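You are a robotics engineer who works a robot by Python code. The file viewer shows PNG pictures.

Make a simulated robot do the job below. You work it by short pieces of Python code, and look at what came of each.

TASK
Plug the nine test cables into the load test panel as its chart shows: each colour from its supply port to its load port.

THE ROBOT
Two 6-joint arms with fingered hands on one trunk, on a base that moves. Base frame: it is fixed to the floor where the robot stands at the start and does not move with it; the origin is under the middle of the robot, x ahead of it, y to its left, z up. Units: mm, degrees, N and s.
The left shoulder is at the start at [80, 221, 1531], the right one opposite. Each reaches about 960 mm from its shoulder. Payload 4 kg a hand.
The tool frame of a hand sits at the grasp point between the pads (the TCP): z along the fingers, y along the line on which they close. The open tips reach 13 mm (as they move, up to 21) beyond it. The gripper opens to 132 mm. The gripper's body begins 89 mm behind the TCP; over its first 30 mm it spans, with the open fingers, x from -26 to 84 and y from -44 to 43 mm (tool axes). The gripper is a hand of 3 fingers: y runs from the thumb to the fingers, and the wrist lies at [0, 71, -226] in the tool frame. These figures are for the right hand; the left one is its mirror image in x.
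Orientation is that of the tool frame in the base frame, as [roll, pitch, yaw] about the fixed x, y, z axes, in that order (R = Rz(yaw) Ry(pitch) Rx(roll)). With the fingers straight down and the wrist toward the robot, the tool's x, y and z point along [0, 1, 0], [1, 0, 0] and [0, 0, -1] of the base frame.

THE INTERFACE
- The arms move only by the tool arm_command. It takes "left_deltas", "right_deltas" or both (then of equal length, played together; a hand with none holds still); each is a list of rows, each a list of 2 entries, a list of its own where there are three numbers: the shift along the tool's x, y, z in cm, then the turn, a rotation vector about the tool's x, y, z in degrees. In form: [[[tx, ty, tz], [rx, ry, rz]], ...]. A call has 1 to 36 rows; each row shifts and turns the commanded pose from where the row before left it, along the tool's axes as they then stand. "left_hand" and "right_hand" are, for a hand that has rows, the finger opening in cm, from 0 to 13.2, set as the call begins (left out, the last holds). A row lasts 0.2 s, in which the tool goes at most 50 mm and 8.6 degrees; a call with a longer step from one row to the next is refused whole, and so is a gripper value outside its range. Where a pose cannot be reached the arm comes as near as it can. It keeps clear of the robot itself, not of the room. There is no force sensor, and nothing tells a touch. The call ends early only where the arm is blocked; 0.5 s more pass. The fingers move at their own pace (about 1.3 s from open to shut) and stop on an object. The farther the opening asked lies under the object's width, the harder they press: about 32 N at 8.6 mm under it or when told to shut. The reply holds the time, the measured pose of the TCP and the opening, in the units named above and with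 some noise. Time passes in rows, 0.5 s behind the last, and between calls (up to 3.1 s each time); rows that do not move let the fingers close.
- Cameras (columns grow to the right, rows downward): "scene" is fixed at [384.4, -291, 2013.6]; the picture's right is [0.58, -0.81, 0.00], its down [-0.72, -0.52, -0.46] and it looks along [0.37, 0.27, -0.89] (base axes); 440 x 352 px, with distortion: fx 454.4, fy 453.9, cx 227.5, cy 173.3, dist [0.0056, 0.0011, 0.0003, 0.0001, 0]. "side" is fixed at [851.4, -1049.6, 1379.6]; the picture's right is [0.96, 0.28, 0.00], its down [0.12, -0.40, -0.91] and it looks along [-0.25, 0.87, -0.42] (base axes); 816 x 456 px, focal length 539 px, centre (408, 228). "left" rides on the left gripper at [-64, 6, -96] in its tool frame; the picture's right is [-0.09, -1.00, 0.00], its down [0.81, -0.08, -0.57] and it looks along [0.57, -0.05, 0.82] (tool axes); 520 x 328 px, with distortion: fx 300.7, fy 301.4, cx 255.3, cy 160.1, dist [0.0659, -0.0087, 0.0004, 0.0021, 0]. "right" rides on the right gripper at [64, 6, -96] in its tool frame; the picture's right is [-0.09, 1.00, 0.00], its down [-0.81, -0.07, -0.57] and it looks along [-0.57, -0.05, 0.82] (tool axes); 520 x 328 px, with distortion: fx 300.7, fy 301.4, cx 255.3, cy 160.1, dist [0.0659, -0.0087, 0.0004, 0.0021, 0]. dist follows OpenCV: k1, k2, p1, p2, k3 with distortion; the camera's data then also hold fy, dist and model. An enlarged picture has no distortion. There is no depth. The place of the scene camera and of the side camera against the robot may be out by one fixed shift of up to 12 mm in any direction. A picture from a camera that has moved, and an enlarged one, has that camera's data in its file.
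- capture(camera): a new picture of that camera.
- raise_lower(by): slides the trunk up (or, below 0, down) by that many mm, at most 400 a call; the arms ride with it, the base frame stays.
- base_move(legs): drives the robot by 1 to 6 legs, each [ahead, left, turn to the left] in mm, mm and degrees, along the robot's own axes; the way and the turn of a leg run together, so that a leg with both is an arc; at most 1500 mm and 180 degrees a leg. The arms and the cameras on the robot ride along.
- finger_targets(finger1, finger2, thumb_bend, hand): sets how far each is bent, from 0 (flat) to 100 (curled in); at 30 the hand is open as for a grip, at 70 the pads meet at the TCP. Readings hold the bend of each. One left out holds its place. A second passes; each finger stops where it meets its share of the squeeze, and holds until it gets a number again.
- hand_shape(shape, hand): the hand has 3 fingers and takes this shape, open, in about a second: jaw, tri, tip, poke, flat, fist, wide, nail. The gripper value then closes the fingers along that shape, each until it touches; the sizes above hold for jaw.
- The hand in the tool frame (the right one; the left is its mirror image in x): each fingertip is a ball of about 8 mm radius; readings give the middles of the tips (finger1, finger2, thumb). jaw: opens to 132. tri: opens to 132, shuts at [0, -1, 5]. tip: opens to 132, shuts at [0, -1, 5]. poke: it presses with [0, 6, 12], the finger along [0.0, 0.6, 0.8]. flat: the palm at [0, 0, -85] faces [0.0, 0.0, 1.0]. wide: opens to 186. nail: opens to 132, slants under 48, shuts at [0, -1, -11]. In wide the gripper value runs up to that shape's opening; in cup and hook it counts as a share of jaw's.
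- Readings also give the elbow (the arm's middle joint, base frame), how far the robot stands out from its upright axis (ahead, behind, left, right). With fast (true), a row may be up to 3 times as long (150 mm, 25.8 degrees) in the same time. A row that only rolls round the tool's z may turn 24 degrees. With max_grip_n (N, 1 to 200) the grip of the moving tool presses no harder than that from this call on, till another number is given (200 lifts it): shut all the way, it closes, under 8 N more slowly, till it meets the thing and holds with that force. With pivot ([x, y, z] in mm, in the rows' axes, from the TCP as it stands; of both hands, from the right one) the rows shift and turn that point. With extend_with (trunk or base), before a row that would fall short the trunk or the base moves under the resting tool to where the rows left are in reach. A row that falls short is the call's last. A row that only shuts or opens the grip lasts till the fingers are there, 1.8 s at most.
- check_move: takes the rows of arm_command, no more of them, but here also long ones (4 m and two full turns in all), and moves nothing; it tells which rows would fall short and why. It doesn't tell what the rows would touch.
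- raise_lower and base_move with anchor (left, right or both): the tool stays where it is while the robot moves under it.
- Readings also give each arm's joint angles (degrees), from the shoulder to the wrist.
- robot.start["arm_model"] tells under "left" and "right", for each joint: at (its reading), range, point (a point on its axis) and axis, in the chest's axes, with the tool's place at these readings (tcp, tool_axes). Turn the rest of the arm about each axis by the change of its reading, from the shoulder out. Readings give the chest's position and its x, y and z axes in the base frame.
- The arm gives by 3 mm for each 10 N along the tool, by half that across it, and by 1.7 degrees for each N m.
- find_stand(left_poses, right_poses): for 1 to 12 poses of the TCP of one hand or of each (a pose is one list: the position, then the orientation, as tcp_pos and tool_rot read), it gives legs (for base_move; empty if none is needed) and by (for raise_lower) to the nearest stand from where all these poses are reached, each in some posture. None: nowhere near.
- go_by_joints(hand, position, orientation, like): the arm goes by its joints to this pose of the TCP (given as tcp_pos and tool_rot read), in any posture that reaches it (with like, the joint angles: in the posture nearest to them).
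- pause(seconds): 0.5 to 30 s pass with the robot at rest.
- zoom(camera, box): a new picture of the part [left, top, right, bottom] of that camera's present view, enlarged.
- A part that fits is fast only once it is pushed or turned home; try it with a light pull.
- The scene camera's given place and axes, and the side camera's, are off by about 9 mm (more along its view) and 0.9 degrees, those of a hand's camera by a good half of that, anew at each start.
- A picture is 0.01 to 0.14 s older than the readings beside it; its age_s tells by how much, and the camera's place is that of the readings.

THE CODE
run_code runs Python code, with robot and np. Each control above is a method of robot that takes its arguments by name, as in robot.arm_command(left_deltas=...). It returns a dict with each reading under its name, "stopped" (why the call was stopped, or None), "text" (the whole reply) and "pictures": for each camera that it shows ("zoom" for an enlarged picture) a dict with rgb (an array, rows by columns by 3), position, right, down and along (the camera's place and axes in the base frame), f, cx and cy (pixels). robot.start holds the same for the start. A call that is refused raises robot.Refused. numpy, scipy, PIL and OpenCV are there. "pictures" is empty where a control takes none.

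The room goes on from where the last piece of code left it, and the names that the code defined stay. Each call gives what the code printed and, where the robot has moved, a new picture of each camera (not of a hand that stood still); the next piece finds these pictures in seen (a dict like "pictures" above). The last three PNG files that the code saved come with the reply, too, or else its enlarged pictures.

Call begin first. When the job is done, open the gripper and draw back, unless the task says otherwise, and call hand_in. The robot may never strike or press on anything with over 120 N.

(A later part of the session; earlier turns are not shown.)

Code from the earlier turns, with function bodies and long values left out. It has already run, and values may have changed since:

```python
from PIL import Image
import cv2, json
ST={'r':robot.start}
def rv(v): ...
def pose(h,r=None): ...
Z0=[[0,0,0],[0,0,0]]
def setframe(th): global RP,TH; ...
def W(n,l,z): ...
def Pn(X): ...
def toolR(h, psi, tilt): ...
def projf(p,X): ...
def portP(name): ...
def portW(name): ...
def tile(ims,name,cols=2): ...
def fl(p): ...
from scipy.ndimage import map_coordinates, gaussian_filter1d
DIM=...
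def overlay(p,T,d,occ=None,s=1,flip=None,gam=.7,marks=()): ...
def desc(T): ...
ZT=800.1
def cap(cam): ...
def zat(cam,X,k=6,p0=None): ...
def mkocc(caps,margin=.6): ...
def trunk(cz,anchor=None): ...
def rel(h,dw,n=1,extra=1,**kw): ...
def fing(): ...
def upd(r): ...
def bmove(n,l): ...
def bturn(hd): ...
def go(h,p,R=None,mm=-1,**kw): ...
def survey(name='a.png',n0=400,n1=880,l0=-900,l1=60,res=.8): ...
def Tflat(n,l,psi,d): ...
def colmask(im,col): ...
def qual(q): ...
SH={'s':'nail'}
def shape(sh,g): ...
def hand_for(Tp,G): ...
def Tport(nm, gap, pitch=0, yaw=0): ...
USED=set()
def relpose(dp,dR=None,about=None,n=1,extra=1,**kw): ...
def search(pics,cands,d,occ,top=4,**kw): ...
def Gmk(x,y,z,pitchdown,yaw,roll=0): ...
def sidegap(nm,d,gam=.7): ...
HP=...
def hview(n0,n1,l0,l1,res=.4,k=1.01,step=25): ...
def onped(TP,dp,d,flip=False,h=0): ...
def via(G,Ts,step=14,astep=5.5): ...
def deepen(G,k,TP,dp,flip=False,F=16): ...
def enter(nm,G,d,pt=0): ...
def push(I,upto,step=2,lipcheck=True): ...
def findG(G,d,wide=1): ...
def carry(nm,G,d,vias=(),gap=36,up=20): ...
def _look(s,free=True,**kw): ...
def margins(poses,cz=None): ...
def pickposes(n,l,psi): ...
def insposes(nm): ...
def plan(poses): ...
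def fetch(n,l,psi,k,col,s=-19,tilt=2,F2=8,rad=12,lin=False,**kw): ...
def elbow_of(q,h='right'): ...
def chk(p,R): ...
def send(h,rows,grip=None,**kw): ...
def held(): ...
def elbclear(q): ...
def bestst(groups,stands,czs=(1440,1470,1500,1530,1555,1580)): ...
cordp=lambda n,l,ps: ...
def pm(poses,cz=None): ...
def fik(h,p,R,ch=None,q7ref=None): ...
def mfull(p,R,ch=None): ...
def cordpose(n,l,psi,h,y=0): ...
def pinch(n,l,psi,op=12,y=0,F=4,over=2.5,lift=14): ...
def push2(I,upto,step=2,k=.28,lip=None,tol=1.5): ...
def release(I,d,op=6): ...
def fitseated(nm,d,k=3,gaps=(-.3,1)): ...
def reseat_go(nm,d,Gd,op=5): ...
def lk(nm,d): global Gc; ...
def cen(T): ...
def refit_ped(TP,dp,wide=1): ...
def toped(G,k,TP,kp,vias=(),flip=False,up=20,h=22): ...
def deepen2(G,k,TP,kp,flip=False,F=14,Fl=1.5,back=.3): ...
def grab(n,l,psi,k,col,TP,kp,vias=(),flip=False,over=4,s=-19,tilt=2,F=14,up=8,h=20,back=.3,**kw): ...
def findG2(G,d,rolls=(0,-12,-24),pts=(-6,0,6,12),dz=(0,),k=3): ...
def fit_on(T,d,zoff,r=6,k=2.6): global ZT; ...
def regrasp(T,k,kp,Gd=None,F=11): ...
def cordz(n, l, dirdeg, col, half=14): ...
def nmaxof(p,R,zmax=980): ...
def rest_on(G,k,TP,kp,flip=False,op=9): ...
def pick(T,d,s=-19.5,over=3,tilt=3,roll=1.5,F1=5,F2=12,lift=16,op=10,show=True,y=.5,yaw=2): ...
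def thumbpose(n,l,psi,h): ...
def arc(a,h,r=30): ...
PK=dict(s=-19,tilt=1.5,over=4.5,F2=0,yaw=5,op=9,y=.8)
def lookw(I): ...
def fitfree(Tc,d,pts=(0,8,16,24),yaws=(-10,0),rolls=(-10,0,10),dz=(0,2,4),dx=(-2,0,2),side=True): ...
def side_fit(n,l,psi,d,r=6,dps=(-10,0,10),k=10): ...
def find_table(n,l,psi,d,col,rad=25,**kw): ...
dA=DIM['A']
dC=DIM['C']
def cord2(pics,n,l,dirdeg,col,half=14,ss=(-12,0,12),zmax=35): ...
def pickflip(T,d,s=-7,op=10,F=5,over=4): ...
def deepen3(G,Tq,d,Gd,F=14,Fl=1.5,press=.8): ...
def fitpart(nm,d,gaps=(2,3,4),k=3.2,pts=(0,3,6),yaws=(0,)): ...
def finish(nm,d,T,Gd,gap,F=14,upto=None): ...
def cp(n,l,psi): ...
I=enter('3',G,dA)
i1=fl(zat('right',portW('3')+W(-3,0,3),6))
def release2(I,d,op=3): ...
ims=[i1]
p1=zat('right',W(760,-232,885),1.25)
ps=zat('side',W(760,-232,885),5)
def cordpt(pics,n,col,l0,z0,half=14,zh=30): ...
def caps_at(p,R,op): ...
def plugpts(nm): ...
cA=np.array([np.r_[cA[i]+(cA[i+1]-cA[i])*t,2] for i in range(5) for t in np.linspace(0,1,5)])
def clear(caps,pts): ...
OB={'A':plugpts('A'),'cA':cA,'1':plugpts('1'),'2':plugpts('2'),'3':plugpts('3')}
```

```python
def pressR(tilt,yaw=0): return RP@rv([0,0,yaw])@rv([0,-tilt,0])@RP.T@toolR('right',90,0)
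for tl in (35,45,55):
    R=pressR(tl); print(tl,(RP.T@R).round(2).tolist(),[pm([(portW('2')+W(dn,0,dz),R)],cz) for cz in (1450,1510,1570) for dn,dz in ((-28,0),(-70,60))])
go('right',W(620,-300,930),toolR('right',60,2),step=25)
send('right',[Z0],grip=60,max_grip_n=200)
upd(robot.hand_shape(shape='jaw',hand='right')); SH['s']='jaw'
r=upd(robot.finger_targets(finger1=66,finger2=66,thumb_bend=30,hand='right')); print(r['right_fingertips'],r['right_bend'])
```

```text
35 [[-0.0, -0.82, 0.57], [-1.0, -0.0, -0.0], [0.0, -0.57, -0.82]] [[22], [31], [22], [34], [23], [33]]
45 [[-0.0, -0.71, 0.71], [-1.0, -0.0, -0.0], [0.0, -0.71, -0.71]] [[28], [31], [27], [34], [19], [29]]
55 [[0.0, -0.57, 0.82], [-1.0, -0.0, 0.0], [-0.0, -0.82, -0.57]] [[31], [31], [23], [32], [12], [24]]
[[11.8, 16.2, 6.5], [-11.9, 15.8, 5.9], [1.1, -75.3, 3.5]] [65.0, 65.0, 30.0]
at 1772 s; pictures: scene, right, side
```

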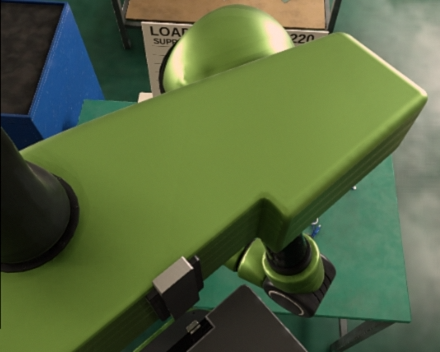

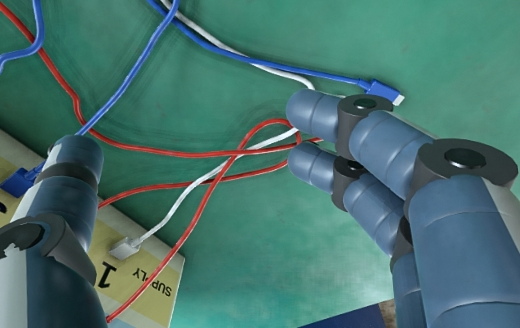

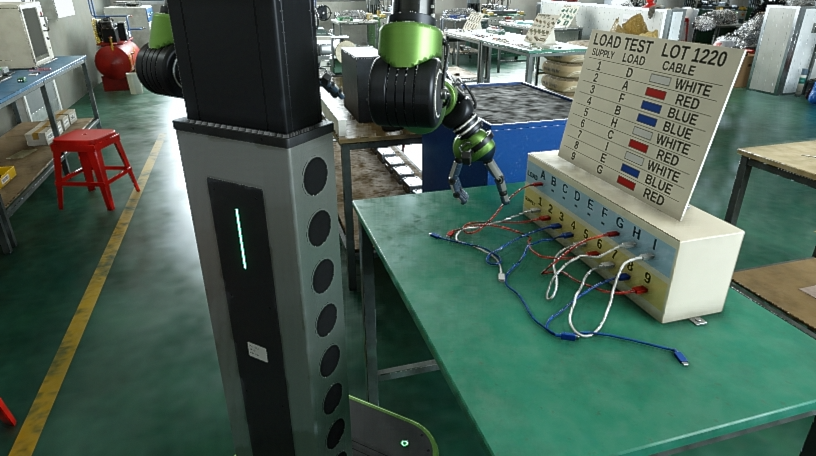

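```python
r=upd(robot.finger_targets(finger1=45,finger2=45,hand='right'))
r=upd(robot.finger_targets(thumb_bend=100,hand='right')); print(r['right_fingertips'],r['right_bend'])
r=upd(robot.finger_targets(finger1=68,finger2=68,hand='right')); print(r['right_fingertips'],r['right_bend'])
go('right',W(680,-290,930),pressR(40),step=20,astep=6); send('right',[Z0]); print(ST['r']['right_fingertips'])
tile([zat('side',W(650,-290,950),4)['rgb'][64:392,148:668],cap('right')['rgb']],'a.png')
```

```text
[[12.9, 48.8, 5.3], [-12.6, 49.2, 5.0], [0.3, 25.4, -21.1]] [45.0, 45.0, 95.0]
[[12.2, 16.5, 5.8], [-11.6, 16.8, 6.9], [-0.6, 25.0, -24.7]] [64.0, 64.0, 100.0]
[[12.0, 15.7, 6.7], [-11.6, 16.8, 6.9], [0.1, 24.7, -24.0]]
at 1778 s; pictures: scene, right, side, a.png
```

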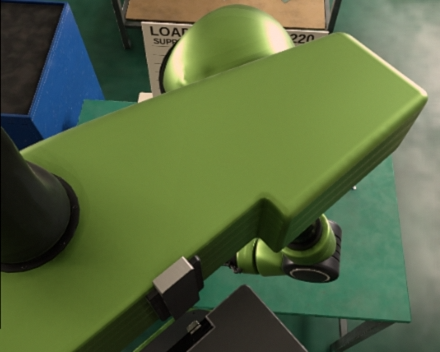

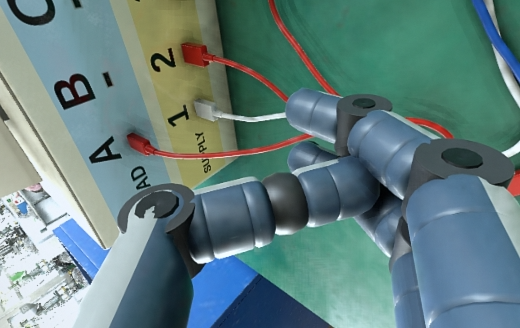

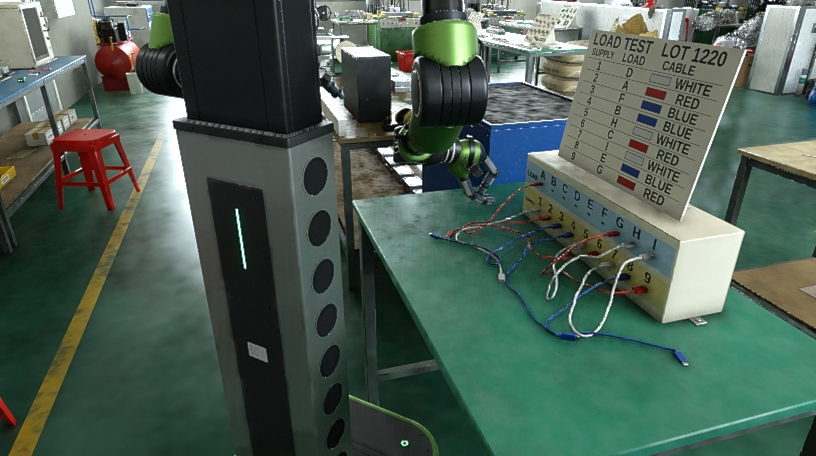

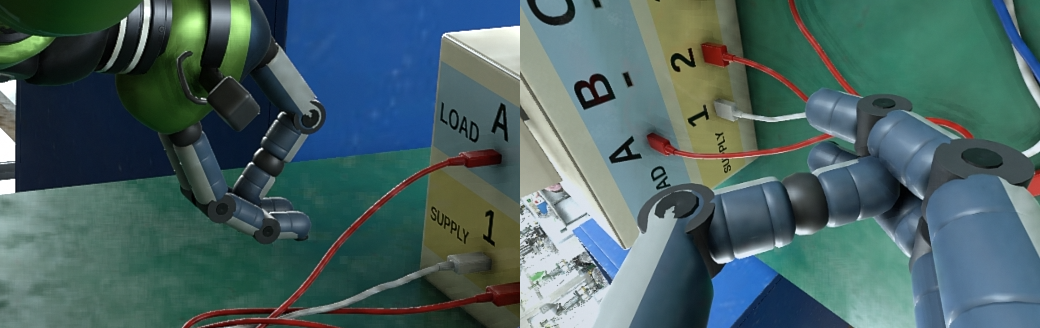

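```python
r=upd(robot.finger_targets(finger1=62,finger2=62,hand='right')); print(r['right_fingertips'],r['right_bend'])
Fm=np.mean([np.array(upd(robot.pause(seconds=.5))['right_fingertips'])[:2].mean(0) for i in range(2)],0); Fm[0]=0; print(Fm)
def presspose(nm,back,dz=1.,dl=0,tilt=37):
    R=pressR(tilt); return portW(nm)+W(-24-7.7-back,dl,dz)-R@Fm,R
go('right',*presspose('2',25,45),step=15); go('right',*presspose('2',8,18),step=8); send('right',[Z0])
i0=zat('right',portW('2')+W(-28,0,5),2)['rgb']
go('right',*presspose('2',6,3),step=5); send('right',[Z0])
tile([i0,zat('right',portW('2')+W(-28,0,0),2.5)['rgb'],zat('side',portW('2')+W(-35,0,25),6)['rgb'][64:392,148:668],zat('side',portW('2')+W(-25,0,0),14)['rgb'][64:392,148:668]],'a.png')
```

```text
[[12.0, 20.9, 6.8], [-11.1, 21.9, 5.7], [-0.5, 26.6, -25.5]] [62.0, 62.0, 100.0]
[ 0.   21.4   6.25]
at 1785 s; pictures: scene, right, side, a.png
```

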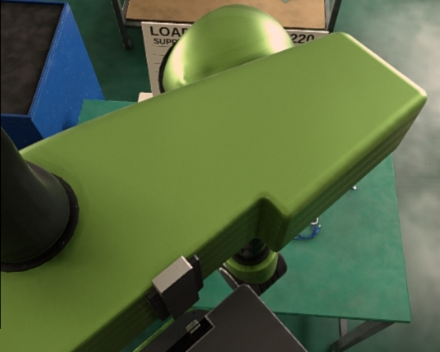

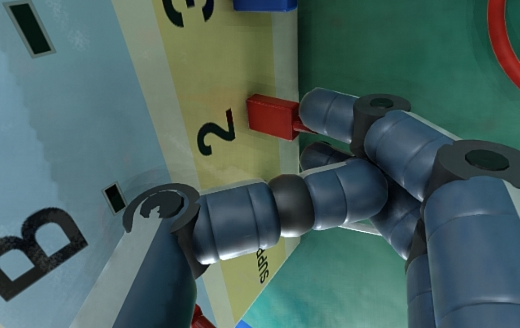

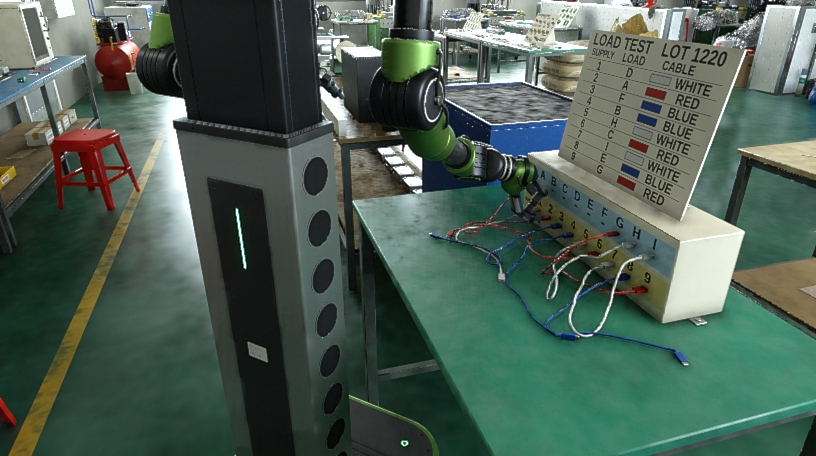

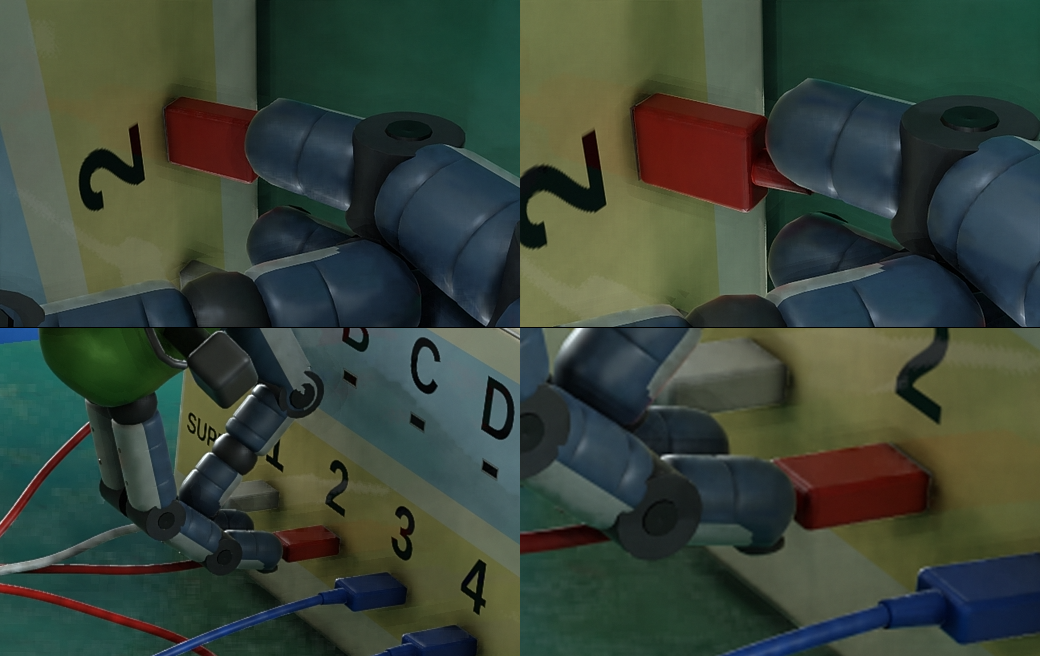

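```python
def pressoff(nm,d):
    dd=dict(d,T=.2,tl=.1); p=zat('right',portW(nm)+W(-16,0,0),3); tp,tR=pose('right'); F=np.array(ST['r']['right_fingertips'])
    oc=mkocc([(tp+tR@F[i],tp+tR@(F[i]+[0,20,-12]),9.) for i in (0,1)])
    c=[(Tport(nm,g)[0]+W(0,a,b),Tport(nm,0,2)[1]) for g in (-1,1) for a in(-2,0,2) for b in (-2,0,2)]
    T,_,q=search([p],c,dd,oc,top=5,prior=(.3,.08)); e=RP.T@(T[0]+T[1]@[-24,0,0]-(tp+tR@Fm)); print('rear face - fingertips mid',e.round(1),qual(q),desc(T)[-35:]); return e,overlay(p,T,dd,oc)
e,im=pressoff('2',dA); tile([im],'a.png')
```

```text
rear face - fingertips mid [14.3  0.4 -6. ] [0.99] ] yaw -2.4 pitch(up+) 3.5 roll -2.9
at 1785 s; pictures: a.png
```

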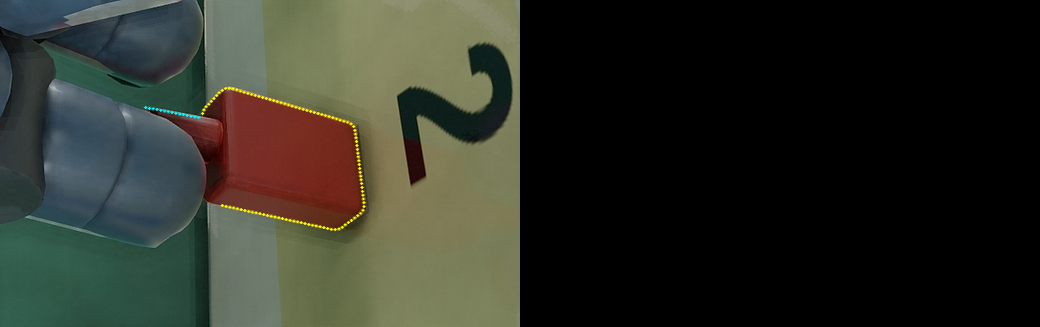

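```python
relpose(W(0,.3,-3.8),n=2); relpose(W(5.5,0,0),n=2)
ims=[]
for st in (0,3,2.5,2.5):
    if st: relpose(W(st,0,0),n=2)
    e,im=pressoff('2',dA); print(Pn(pose('right')[0]),ST['r']['right_fingertips'][:2])
    ims.append(zat('side',portW('2')+W(-14,0,0),20)['rgb'][64:392,148:668])
tile(ims,'a.png')
```

```text
rear face - fingertips mid [ 8.5  0.3 -1.9] [0.99] ] yaw -2.2 pitch(up+) 3.4 roll -2.9
[ 819.36 -281.04  862.8 ] [[12.0, 20.9, 6.8], [-11.1, 21.9, 5.7]]
rear face - fingertips mid [ 6.5  1.4 -1.7] [1.0] ] yaw -2.5 pitch(up+) 3.9 roll -3.0
[ 819.84 -282.53  862.1 ] [[11.8, 20.6, 3.9], [-11.8, 21.4, 5.0]]
rear face - fingertips mid [ 5.5  1.3 -2.1] [1.0] ] yaw -2.3 pitch(up+) 1.9 roll -3.1
[ 822.2  -282.36  862.6 ] [[11.8, 22.0, 3.9], [-11.8, 21.9, 6.2]]
rear face - fingertips mid [ 5.1  2.1 -2.2] [1.0] ] yaw -1.3 pitch(up+) 2.2 roll -1.1
[ 822.63 -282.99  863.6 ] [[12.2, 21.3, 6.2], [-11.7, 21.2, 4.3]]
at 1790 s; pictures: scene, right, side, a.png
```

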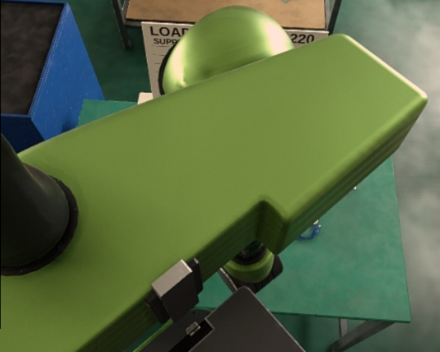

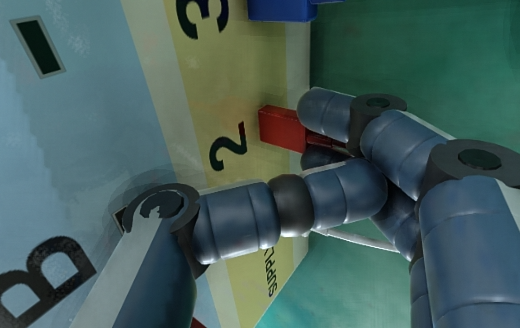

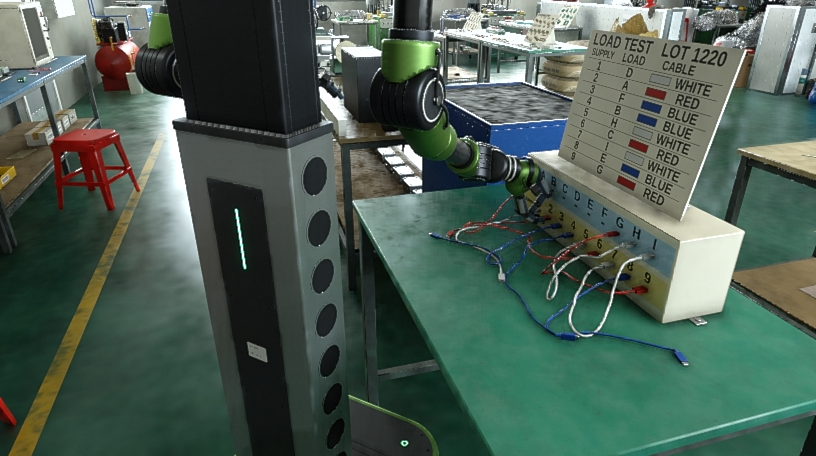

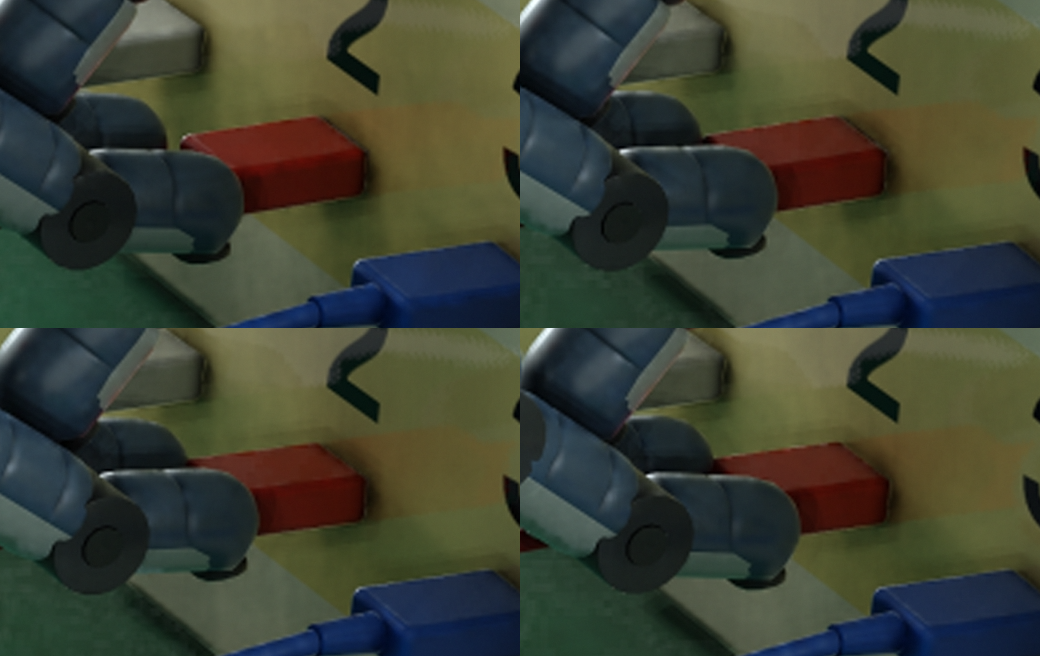

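```python
relpose(W(2,.5,0),n=2); send('right',[Z0])
relpose(W(-16,0,0),n=3,extra=0); relpose(W(-4,0,20),n=3,extra=0); relpose(W(-30,0,30),n=4,extra=0); relpose(W(-60,0,30),n=5)
ims=[]
for nm,k in (('2','A'),('1','A'),('4','A'),('A','C'),('3','A'),('5','A'),('6','A')):
    g,im=sidegap(nm,DIM[k]); ims.append(im)
tile(ims[:4],'b.png')
```

```text
2 side gap -0.75 dz -0.05 ] yaw -0.5 pitch(up+) 1.1 roll -0.5 [1.0]
1 side gap -0.36 dz -0.16 1] yaw 0.3 pitch(up+) 0.4 roll -0.8 [1.0]
4 side gap -0.35 dz -0.30 4] yaw 0.5 pitch(up+) 2.7 roll -2.2 [1.0]
A side gap -0.69 dz -0.07 ] yaw -0.2 pitch(up+) 1.2 roll -0.1 [1.0]
3 side gap -0.71 dz -0.14 4] yaw -0.6 pitch(up+) 1.0 roll 0.5 [1.0]
5 side gap -0.29 dz -0.41 46] yaw 1.0 pitch(up+) 2.4 roll 0.5 [0.88]
6 side gap -0.46 dz -0.40 1] yaw 0.1 pitch(up+) 1.3 roll -0.2 [0.71]
at 1798 s; pictures: scene, right, side, b.png
```

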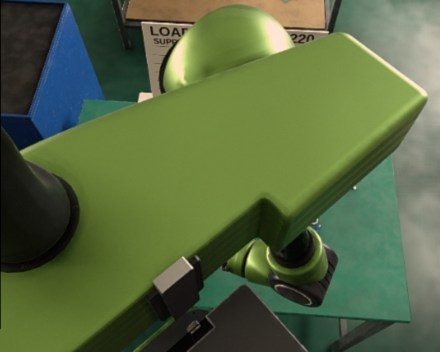

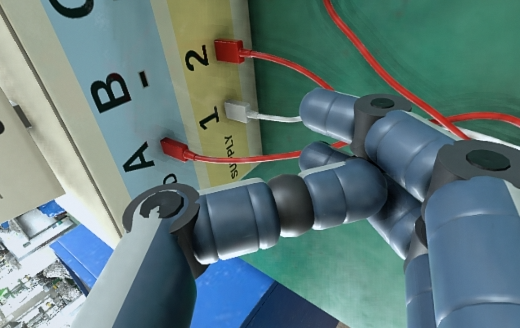

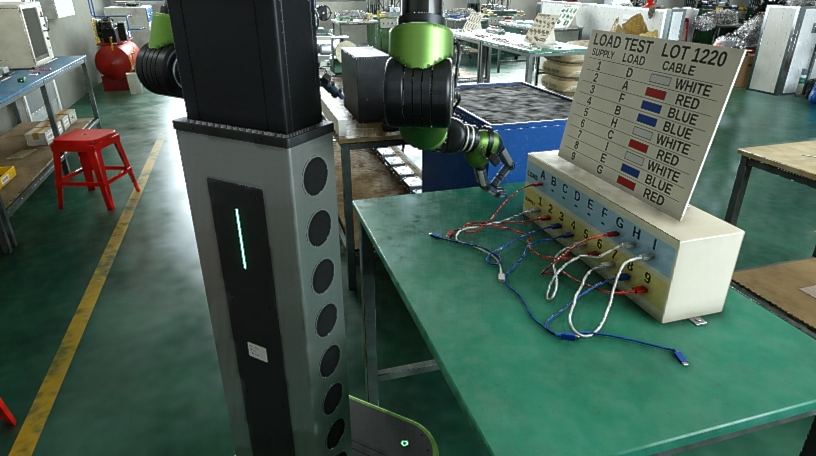

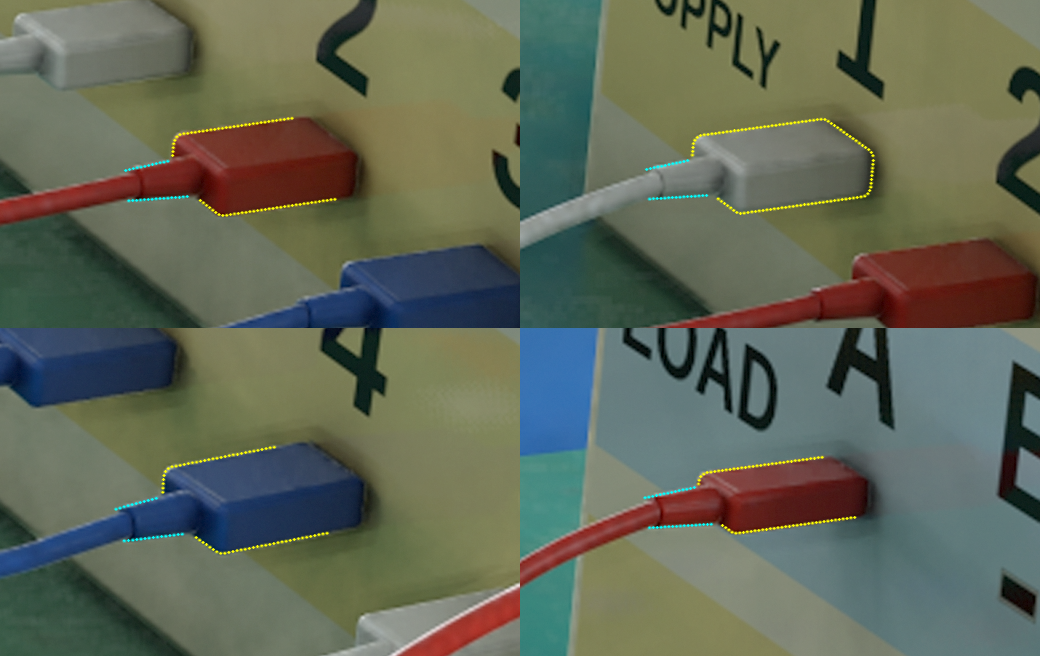

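```python
def press_home(nm,d,over=9.5,dz0=-.5):
    go('right',*presspose(nm,60,70),step=20); go('right',*presspose(nm,22,40),step=15); go('right',*presspose(nm,7,16),step=8); go('right',*presspose(nm,6,3),step=5); send('right',[Z0])
    e,im=pressoff(nm,d)
    if abs(e[1])>3.5 or abs(e[2]+5)>4: print('ODD'); return [im]
    relpose(W(0,e[1]+.6,e[2]+2),n=2); relpose(W(e[0]-8.8,0,0),n=2)
    for i in range(4): relpose(W(over/4,0,0),n=1)
    send('right',[Z0]); e,im2=pressoff(nm,d); i3=zat('side',portW(nm)+W(-25,0,20),7)['rgb'][64:392,148:668]
    relpose(W(-16,0,0),n=3,extra=0); relpose(W(-4,0,20),n=3,extra=0); relpose(W(-30,0,30),n=4,extra=0); relpose(W(-40,0,30),n=4)
    return [im2,i3]
print(pm([presspose(nm,b,z) for nm in '45' for b,z in ((60,70),(-8,0))]))
ims=press_home('4',dA)+press_home('5',dA)
tile(ims[:4],'a.png')
ims=[]
for nm,k in (('4','A'),('5','A'),('6','A'),('G','C')):
    g,im=sidegap(nm,DIM[k]); ims.append(im)
tile(ims[:4],'b.png')
```

```text
[-15, -8, -69, -26]
Traceback (most recent call last):
  File "code322", line 11, in <module>
    ims=press_home('4',dA)+press_home('5',dA)
        ~~~~~~~~~~^^^^^^^^
  File "code322", line 2, in press_home
    go('right',*presspose(nm,60,70),step=20); go('right',*presspose(nm,22,40),step=15); go('right',*presspose(nm,7,16),step=8); go('right',*presspose(nm,6,3),step=5); send('right',[Z0])
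    ~~^^^^^^^^^^^^^^^^^^^^^^^^^^^^^^^^^^^^^^
  File "code33", line 12, in go
    if m<mm: raise RuntimeError('UNREACHABLE margin %.1f q %s'%(m,q.round()))
             ^^^^^^^^^^^^^^^^^^^^^^^^^^^^^^^^^^^^^^^^^^^^^^^^^^^^^^^^^^^^^^^^
RuntimeError: UNREACHABLE margin -15.3 q [  18.  -35.    0.  102. -107.  -27.  -65.]
at 1798 s; pictures: none, as the robot has not moved
```

```python
groups={'p4':[[presspose('4',b,z) for b,z in ((60,70),(-8,0))]],'p5':[[presspose('5',b,z) for b,z in ((60,70),(-8,0))]],'B1C':[pickposes(562,-213,125)],'B1Cf':[pickposes(562,-213,-55)],'F':[insposes('F')],'R2C':[pickposes(603,-215,-120)],'W1C':[pickposes(632,-447,-108)]}
bestst(groups,[(250,-336,45),(250,-336,32),(250,-382,25),(255,-400,15),(255,-435,7.5)])
Image.fromarray(zat('side',W(640,-320,810),4.6)['rgb']).save('a.png')
```

```text
(250, -336, 45) p4 -13@1580/0 | p5 -64@1580/0 | B1C 30@1500/0 | B1Cf 4@1580/0 | F 5@1440/0 | R2C 22@1580/0 | W1C -14@1580/0
(250, -336, 32) p4 14@1580/0 | p5 0@1580/0 | B1C 34@1470/0 | B1Cf 4@1580/0 | F 20@1580/0 | R2C 20@1530/0 | W1C 4@1580/0
(250, -382, 25) p4 22@1440/0 | p5 15@1580/0 | B1C 34@1470/0 | B1Cf 4@1580/0 | F 19@1580/0 | R2C 12@1555/0 | W1C 7@1580/0
(255, -400, 15) p4 25@1440/0 | p5 19@1580/0 | B1C 16@1440/0 | B1Cf 1@1530/0 | F 17@1580/0 | R2C 7@1555/0 | W1C 9@1580/0
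(255, -435, 7.5) p4 8@1440/0 | p5 21@1440/0 | B1C -16@1440/0 | B1Cf -3@1470/0 | F 14@1580/0 | R2C 8@1500/0 | W1C 12@1580/0
at 1798 s; pictures: a.png
```

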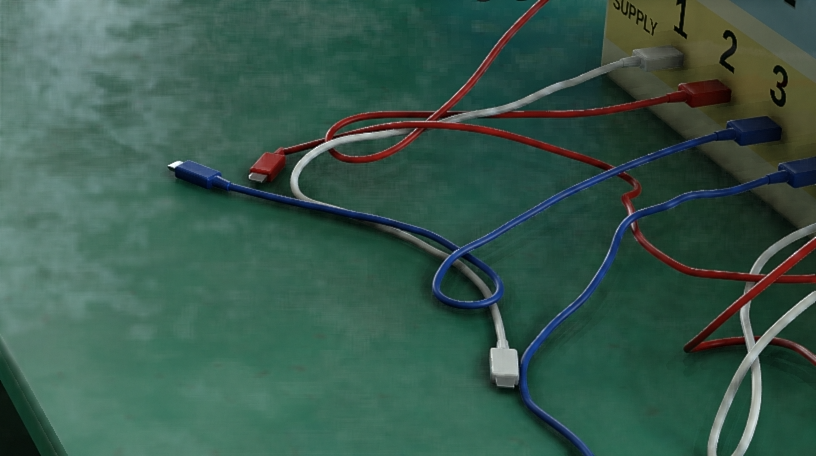

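```python
relpose(W(-30,0,25),n=3)
bturn(33); bmove(250,-382); bturn(24); trunk(1575)
print(pm([presspose(nm,b,z) for nm in '45' for b,z in ((60,70),(-8,0))]))
ims=press_home('4',dA)+press_home('5',dA)
tile(ims[:4],'a.png')
ims=[]
for nm,k in (('4','A'),('5','A'),('6','A'),('G','C')):
    g,im=sidegap(nm,DIM[k]); ims.append(im)
tile(ims[:4],'b.png')
```

```text
base [ 252.22 -332.67   33.1 ]
base [ 249.1  -382.11   33.  ]
base [ 247.63 -382.37   24.1 ]
[31, 21, 22, 16]
rear face - fingertips mid [15.6  2.  -5.5] [0.99] 8] yaw 0.2 pitch(up+) 3.2 roll -4.5
rear face - fingertips mid [ 4.4 -0.5 -1.2] [0.99] ] yaw -0.4 pitch(up+) 4.3 roll -3.5
rear face - fingertips mid [14.9 -1.  -4.9] [0.96] 5] yaw 1.1 pitch(up+) 2.1 roll -0.1
rear face - fingertips mid [ 4.2  0.4 -3.3] [0.99] 81] yaw 1.3 pitch(up+) 2.2 roll 1.8
4 side gap -0.63 dz -0.06 ] yaw -0.3 pitch(up+) -0.0 roll 0.2 [1.0]
5 side gap -0.43 dz -0.31 9] yaw 0.4 pitch(up+) 1.4 roll -0.4 [0.87]
6 side gap -0.57 dz -0.51 5] yaw 0.5 pitch(up+) 0.5 roll -0.3 [0.66]
G side gap -0.59 dz 0.03 8] yaw -0.2 pitch(up+) 0.1 roll 0.3 [1.0]
at 1838 s; pictures: scene, right, left, side, a.png, b.png
```

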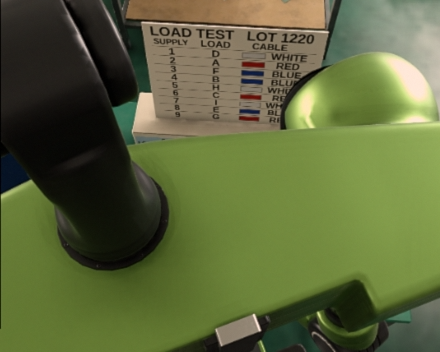

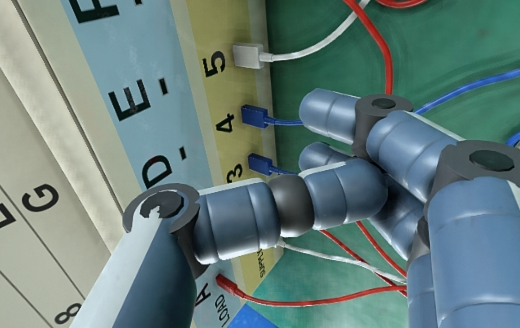

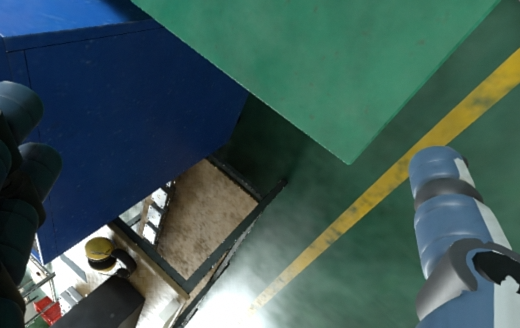

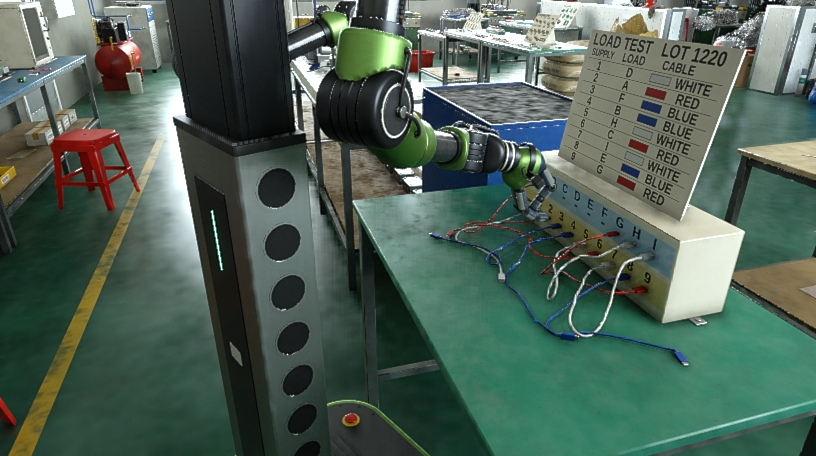

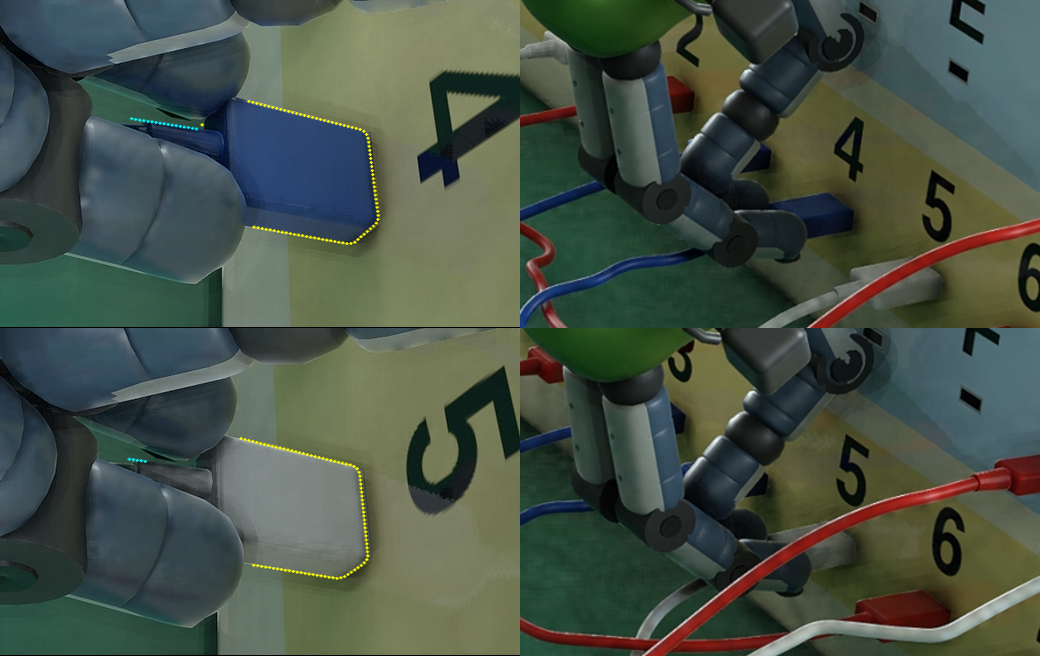

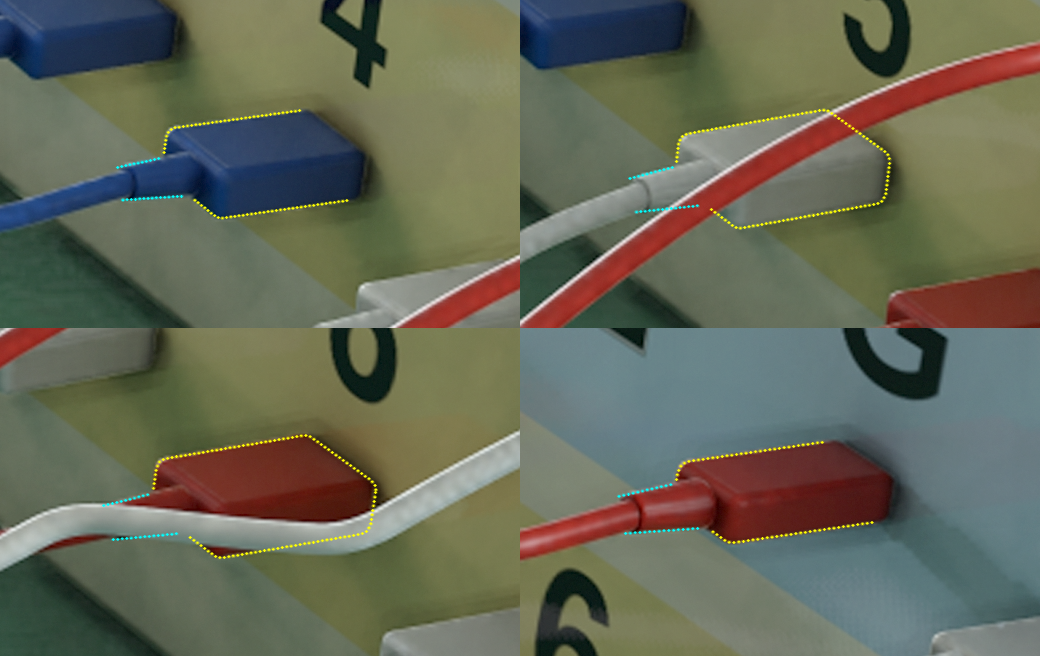

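```python
relpose(W(-50,40,0),n=4)
upd(robot.finger_targets(finger1=45,finger2=45,hand='right')); upd(robot.finger_targets(thumb_bend=45,hand='right'))
go('right',W(600,-290,920),toolR('right',90,2),step=20,astep=6)
shape('nail',40); trunk(1540)
go('right',W(585,-205,885),toolR('right',100,2),step=20,astep=6); send('right',[Z0]); print(fing())
Image.fromarray(hview(520,690,-330,-140,.2,step=10)).save('a.png')
```

```text
w 40.2 tips [[12.1, 27.7, -11.3], [-11.6, 28.3, -11.7], [0.2, -29.3, -12.3]]
at 1850 s; pictures: scene, right, left, side, a.png
```

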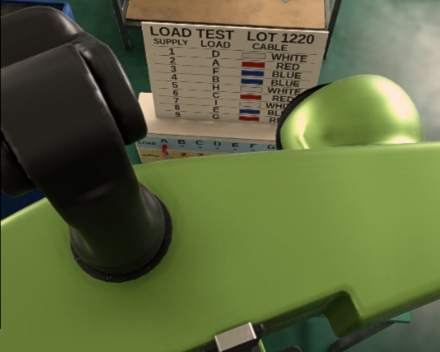

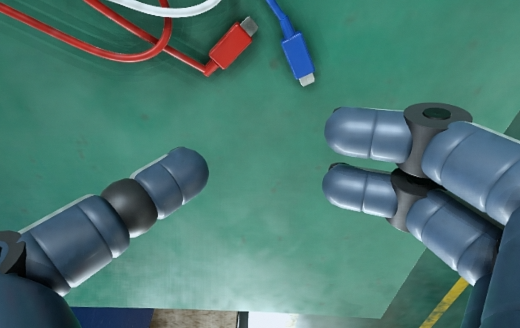

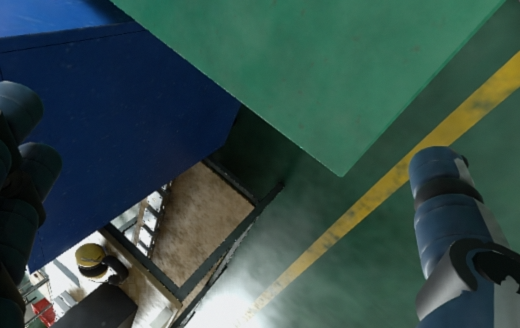

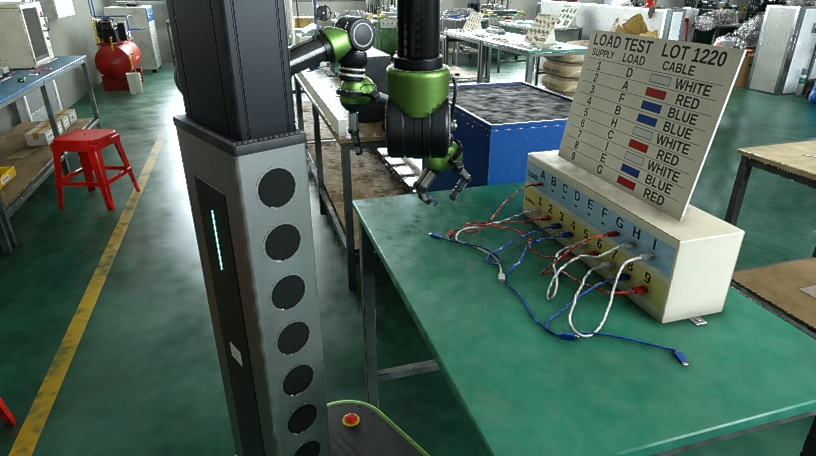

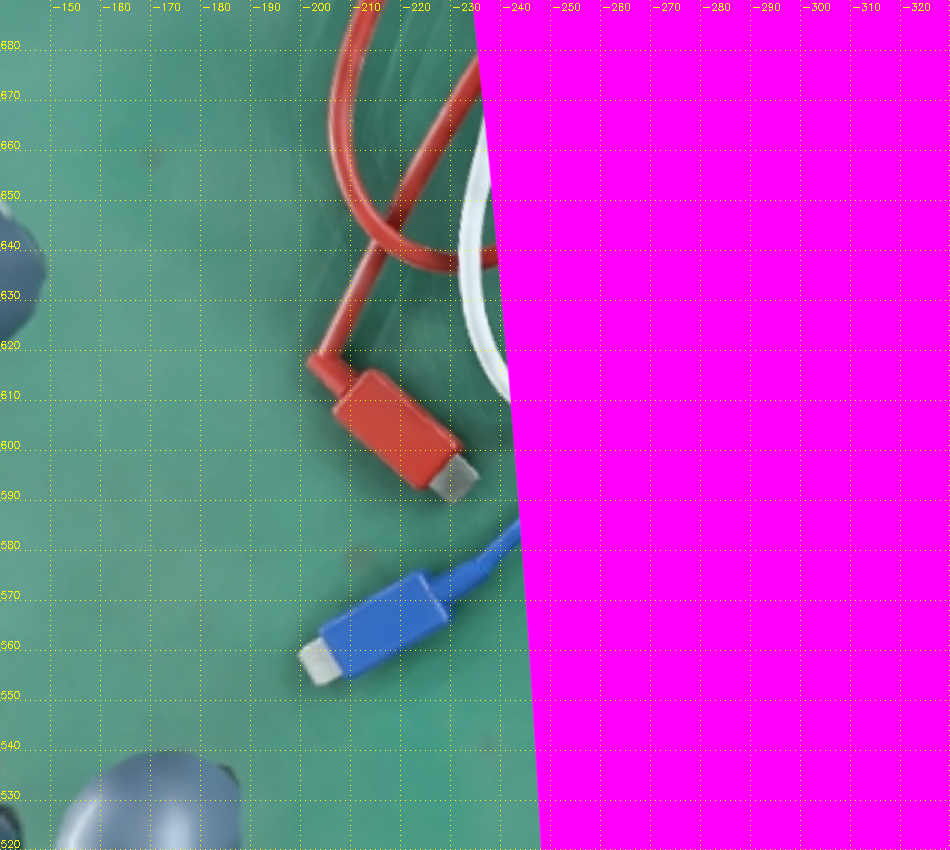

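```python
d=dC
TP,q,ip=fit_on(Tflat(596,-228.4,-132,dC),dC,0,r=4.5)
T,G,ims=fetch(565,-217,119,'C','b',lin=True,**PK); ims=ims[-1:]
def onx(TP,psi,d,h=0,dx=0,dy=0):
    c=TP[0]+TP[1]@[-12,0,0]; c[2]=ZT+dC['H']+d['H']/2+h; R=RP@rv([0,0,psi]); return c+R@[12+dx,dy,0],R
if held():
    via(G,[onx(TP,100,d,h=8)],step=8); send('right',[Z0])
    G,q,i1=findG(G,d,.7); TP2,ip2=refit_ped(TP,dC); ims+=[i1,ip2,fl(cap('right'))]
tile(ims,'a.png')
```

```text
on ped pos [ 595.88 -228.7   803.37] yaw -131.5 pitch(up+) -0.1 roll 0.0 [0.99] inhand [26.34 -7.94 79.32] rot(roll,pitch,yaw in plug axes) [  2.03   1.51 128.44]
on ped pos [ 558.05 -206.57  803.26] yaw 120.1 pitch(up+) -0.1 roll 0.0 [0.97] inhand [-22.08  -1.06  38.06] rot(roll,pitch,yaw in plug axes) [-0.19  0.35 -0.63]
down [ 567.17 -221.38  798.3 ] inhand [-19.3   -2.43  -4.62] rot(roll,pitch,yaw in plug axes) [ 1.39  1.05 -4.76] [1.0]
w 8.8 tips [[11.8, 9.9, -11.6], [-11.8, 10.7, -10.7], [0.0, -12.8, -12.3]]
inhand [-16.97  -2.82  -3.47] rot(roll,pitch,yaw in plug axes) [ 2.25  3.06 -1.83] [0.4] w 0.4 tips [[12.3, 5.0, -11.3], [-12.2, 5.2, -11.1], [0.9, -7.9, -12.5]]
NOT HELD
at 1859 s; pictures: scene, right, side, a.png
```

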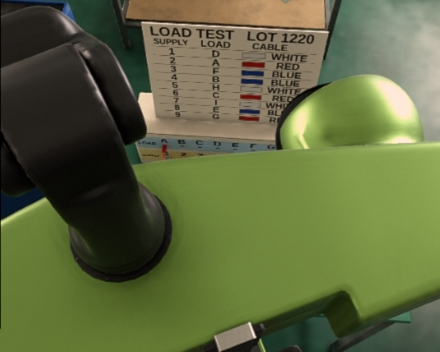

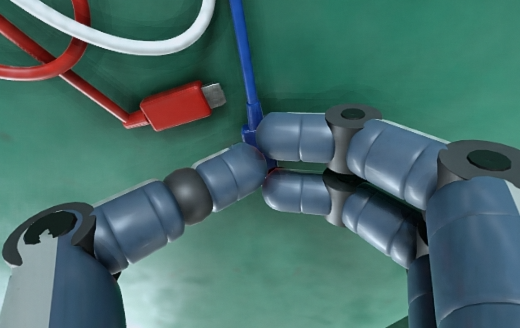

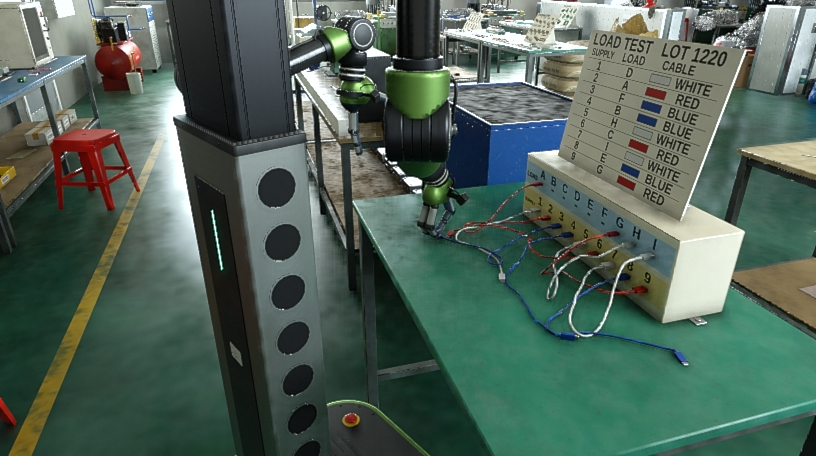

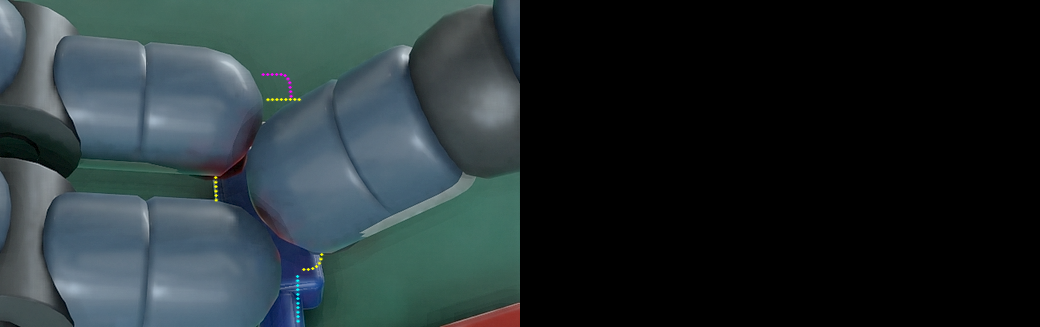

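```python
send('right',[Z0]*2,grip=d['W']+12,max_grip_n=200); rel('right',[0,0,15],n=2)
T,q,i0=fit_on(T,d,0,r=6)
T,G,ims=pick(T,d,**dict(PK,over=6.5,s=-18.7,yaw=5)); ims=ims[-2:]
if held():
    via(G,[onx(TP,100,d,h=8)],step=8); send('right',[Z0])
    G,q,i1=findG(G,d,.7); TP2,ip2=refit_ped(TP,dC); ims+=[i1,ip2]
tile(ims,'a.png')
```

```text
Traceback (most recent call last):
  File "code327", line 2, in <module>
    T,q,i0=fit_on(T,d,0,r=6)
           ~~~~~~^^^^^^^^^^^
  File "code149", line 5, in fit_on
    X=T[0]+T[1]@[-12,0,0]; X[2]=ZT+d['H']/2; ps=psi_of(T); pc=zat('right',X,k); occ=mkocc(capsules()); c=[]
      ~^^^
TypeError: 'NoneType' object is not subscriptable
at 1861 s; pictures: scene, right, side
```

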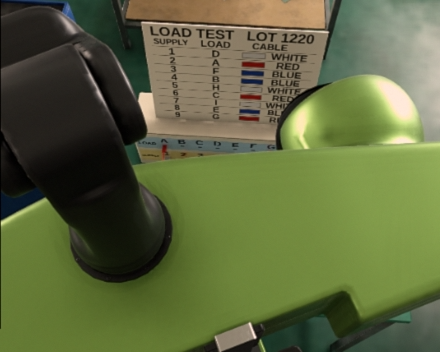

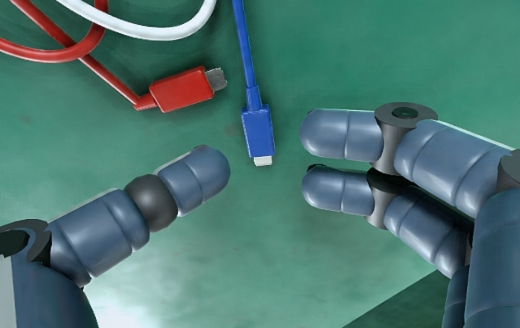

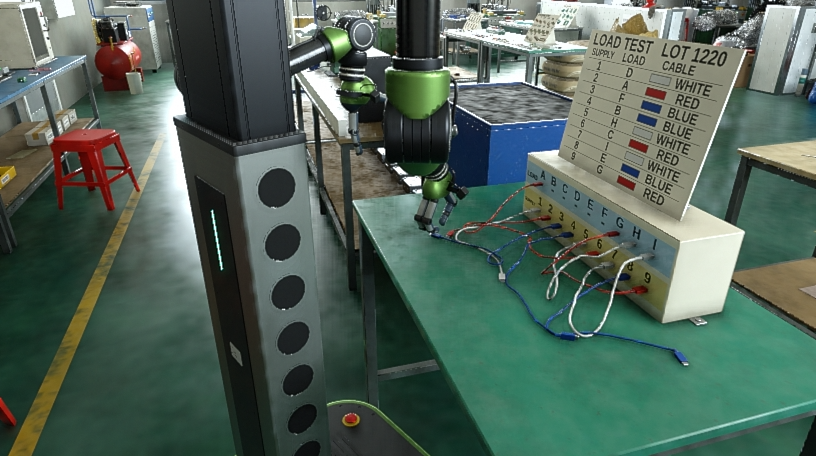

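```python
T,q,i0=fit_on(Tflat(558,-206.6,120,d),d,0,r=6)
T,G,ims=pick(T,d,**dict(PK,over=6.5,s=-18.7,yaw=5)); ims=ims[-2:]
if held():
    via(G,[onx(TP,100,d,h=8)],step=8); send('right',[Z0])
    G,q,i1=findG(G,d,.7); TP2,ip2=refit_ped(TP,dC); ims+=[i1,ip2]
tile(ims,'a.png')
```

```text
on ped pos [ 560.29 -207.69  803.19] yaw 127.4 pitch(up+) -0.2 roll -0.3 [0.9] inhand [-15.72  -2.74  20.8 ] rot(roll,pitch,yaw in plug axes) [1.27 1.7  2.48]
down [ 571.51 -221.04  796.8 ] inhand [-18.99  -0.44  -5.7 ] rot(roll,pitch,yaw in plug axes) [ 1.79  1.73 -4.94] [0.87]
w 10.0 tips [[11.9, 9.7, -11.7], [-12.8, 11.3, -11.5], [0.1, -13.4, -14.1]]
inhand [-18.6   -3.04  -4.73] rot(roll,pitch,yaw in plug axes) [ 0.64 -1.38 -8.92] [0.97] w 7.0 tips [[10.9, 10.7, -10.9], [-12.8, 11.3, -11.5], [0.3, -12.5, -13.3]]
HELD
inhand [-19.45  -6.55  -3.19] rot(roll,pitch,yaw in plug axes) [ -0.     4.8  -10.62] [0.37] w 0.3 tips [[12.0, 3.7, -12.2], [-11.6, 3.0, -11.3], [0.1, -5.7, -12.0]]
ped pos [ 595.38 -227.07  803.35] yaw -132.5 pitch(up+) 0.0 roll -0.0 moved [-0.9 -1.5 -0. ] [0.57] (19, 31)
at 1870 s; pictures: scene, right, side, a.png
```

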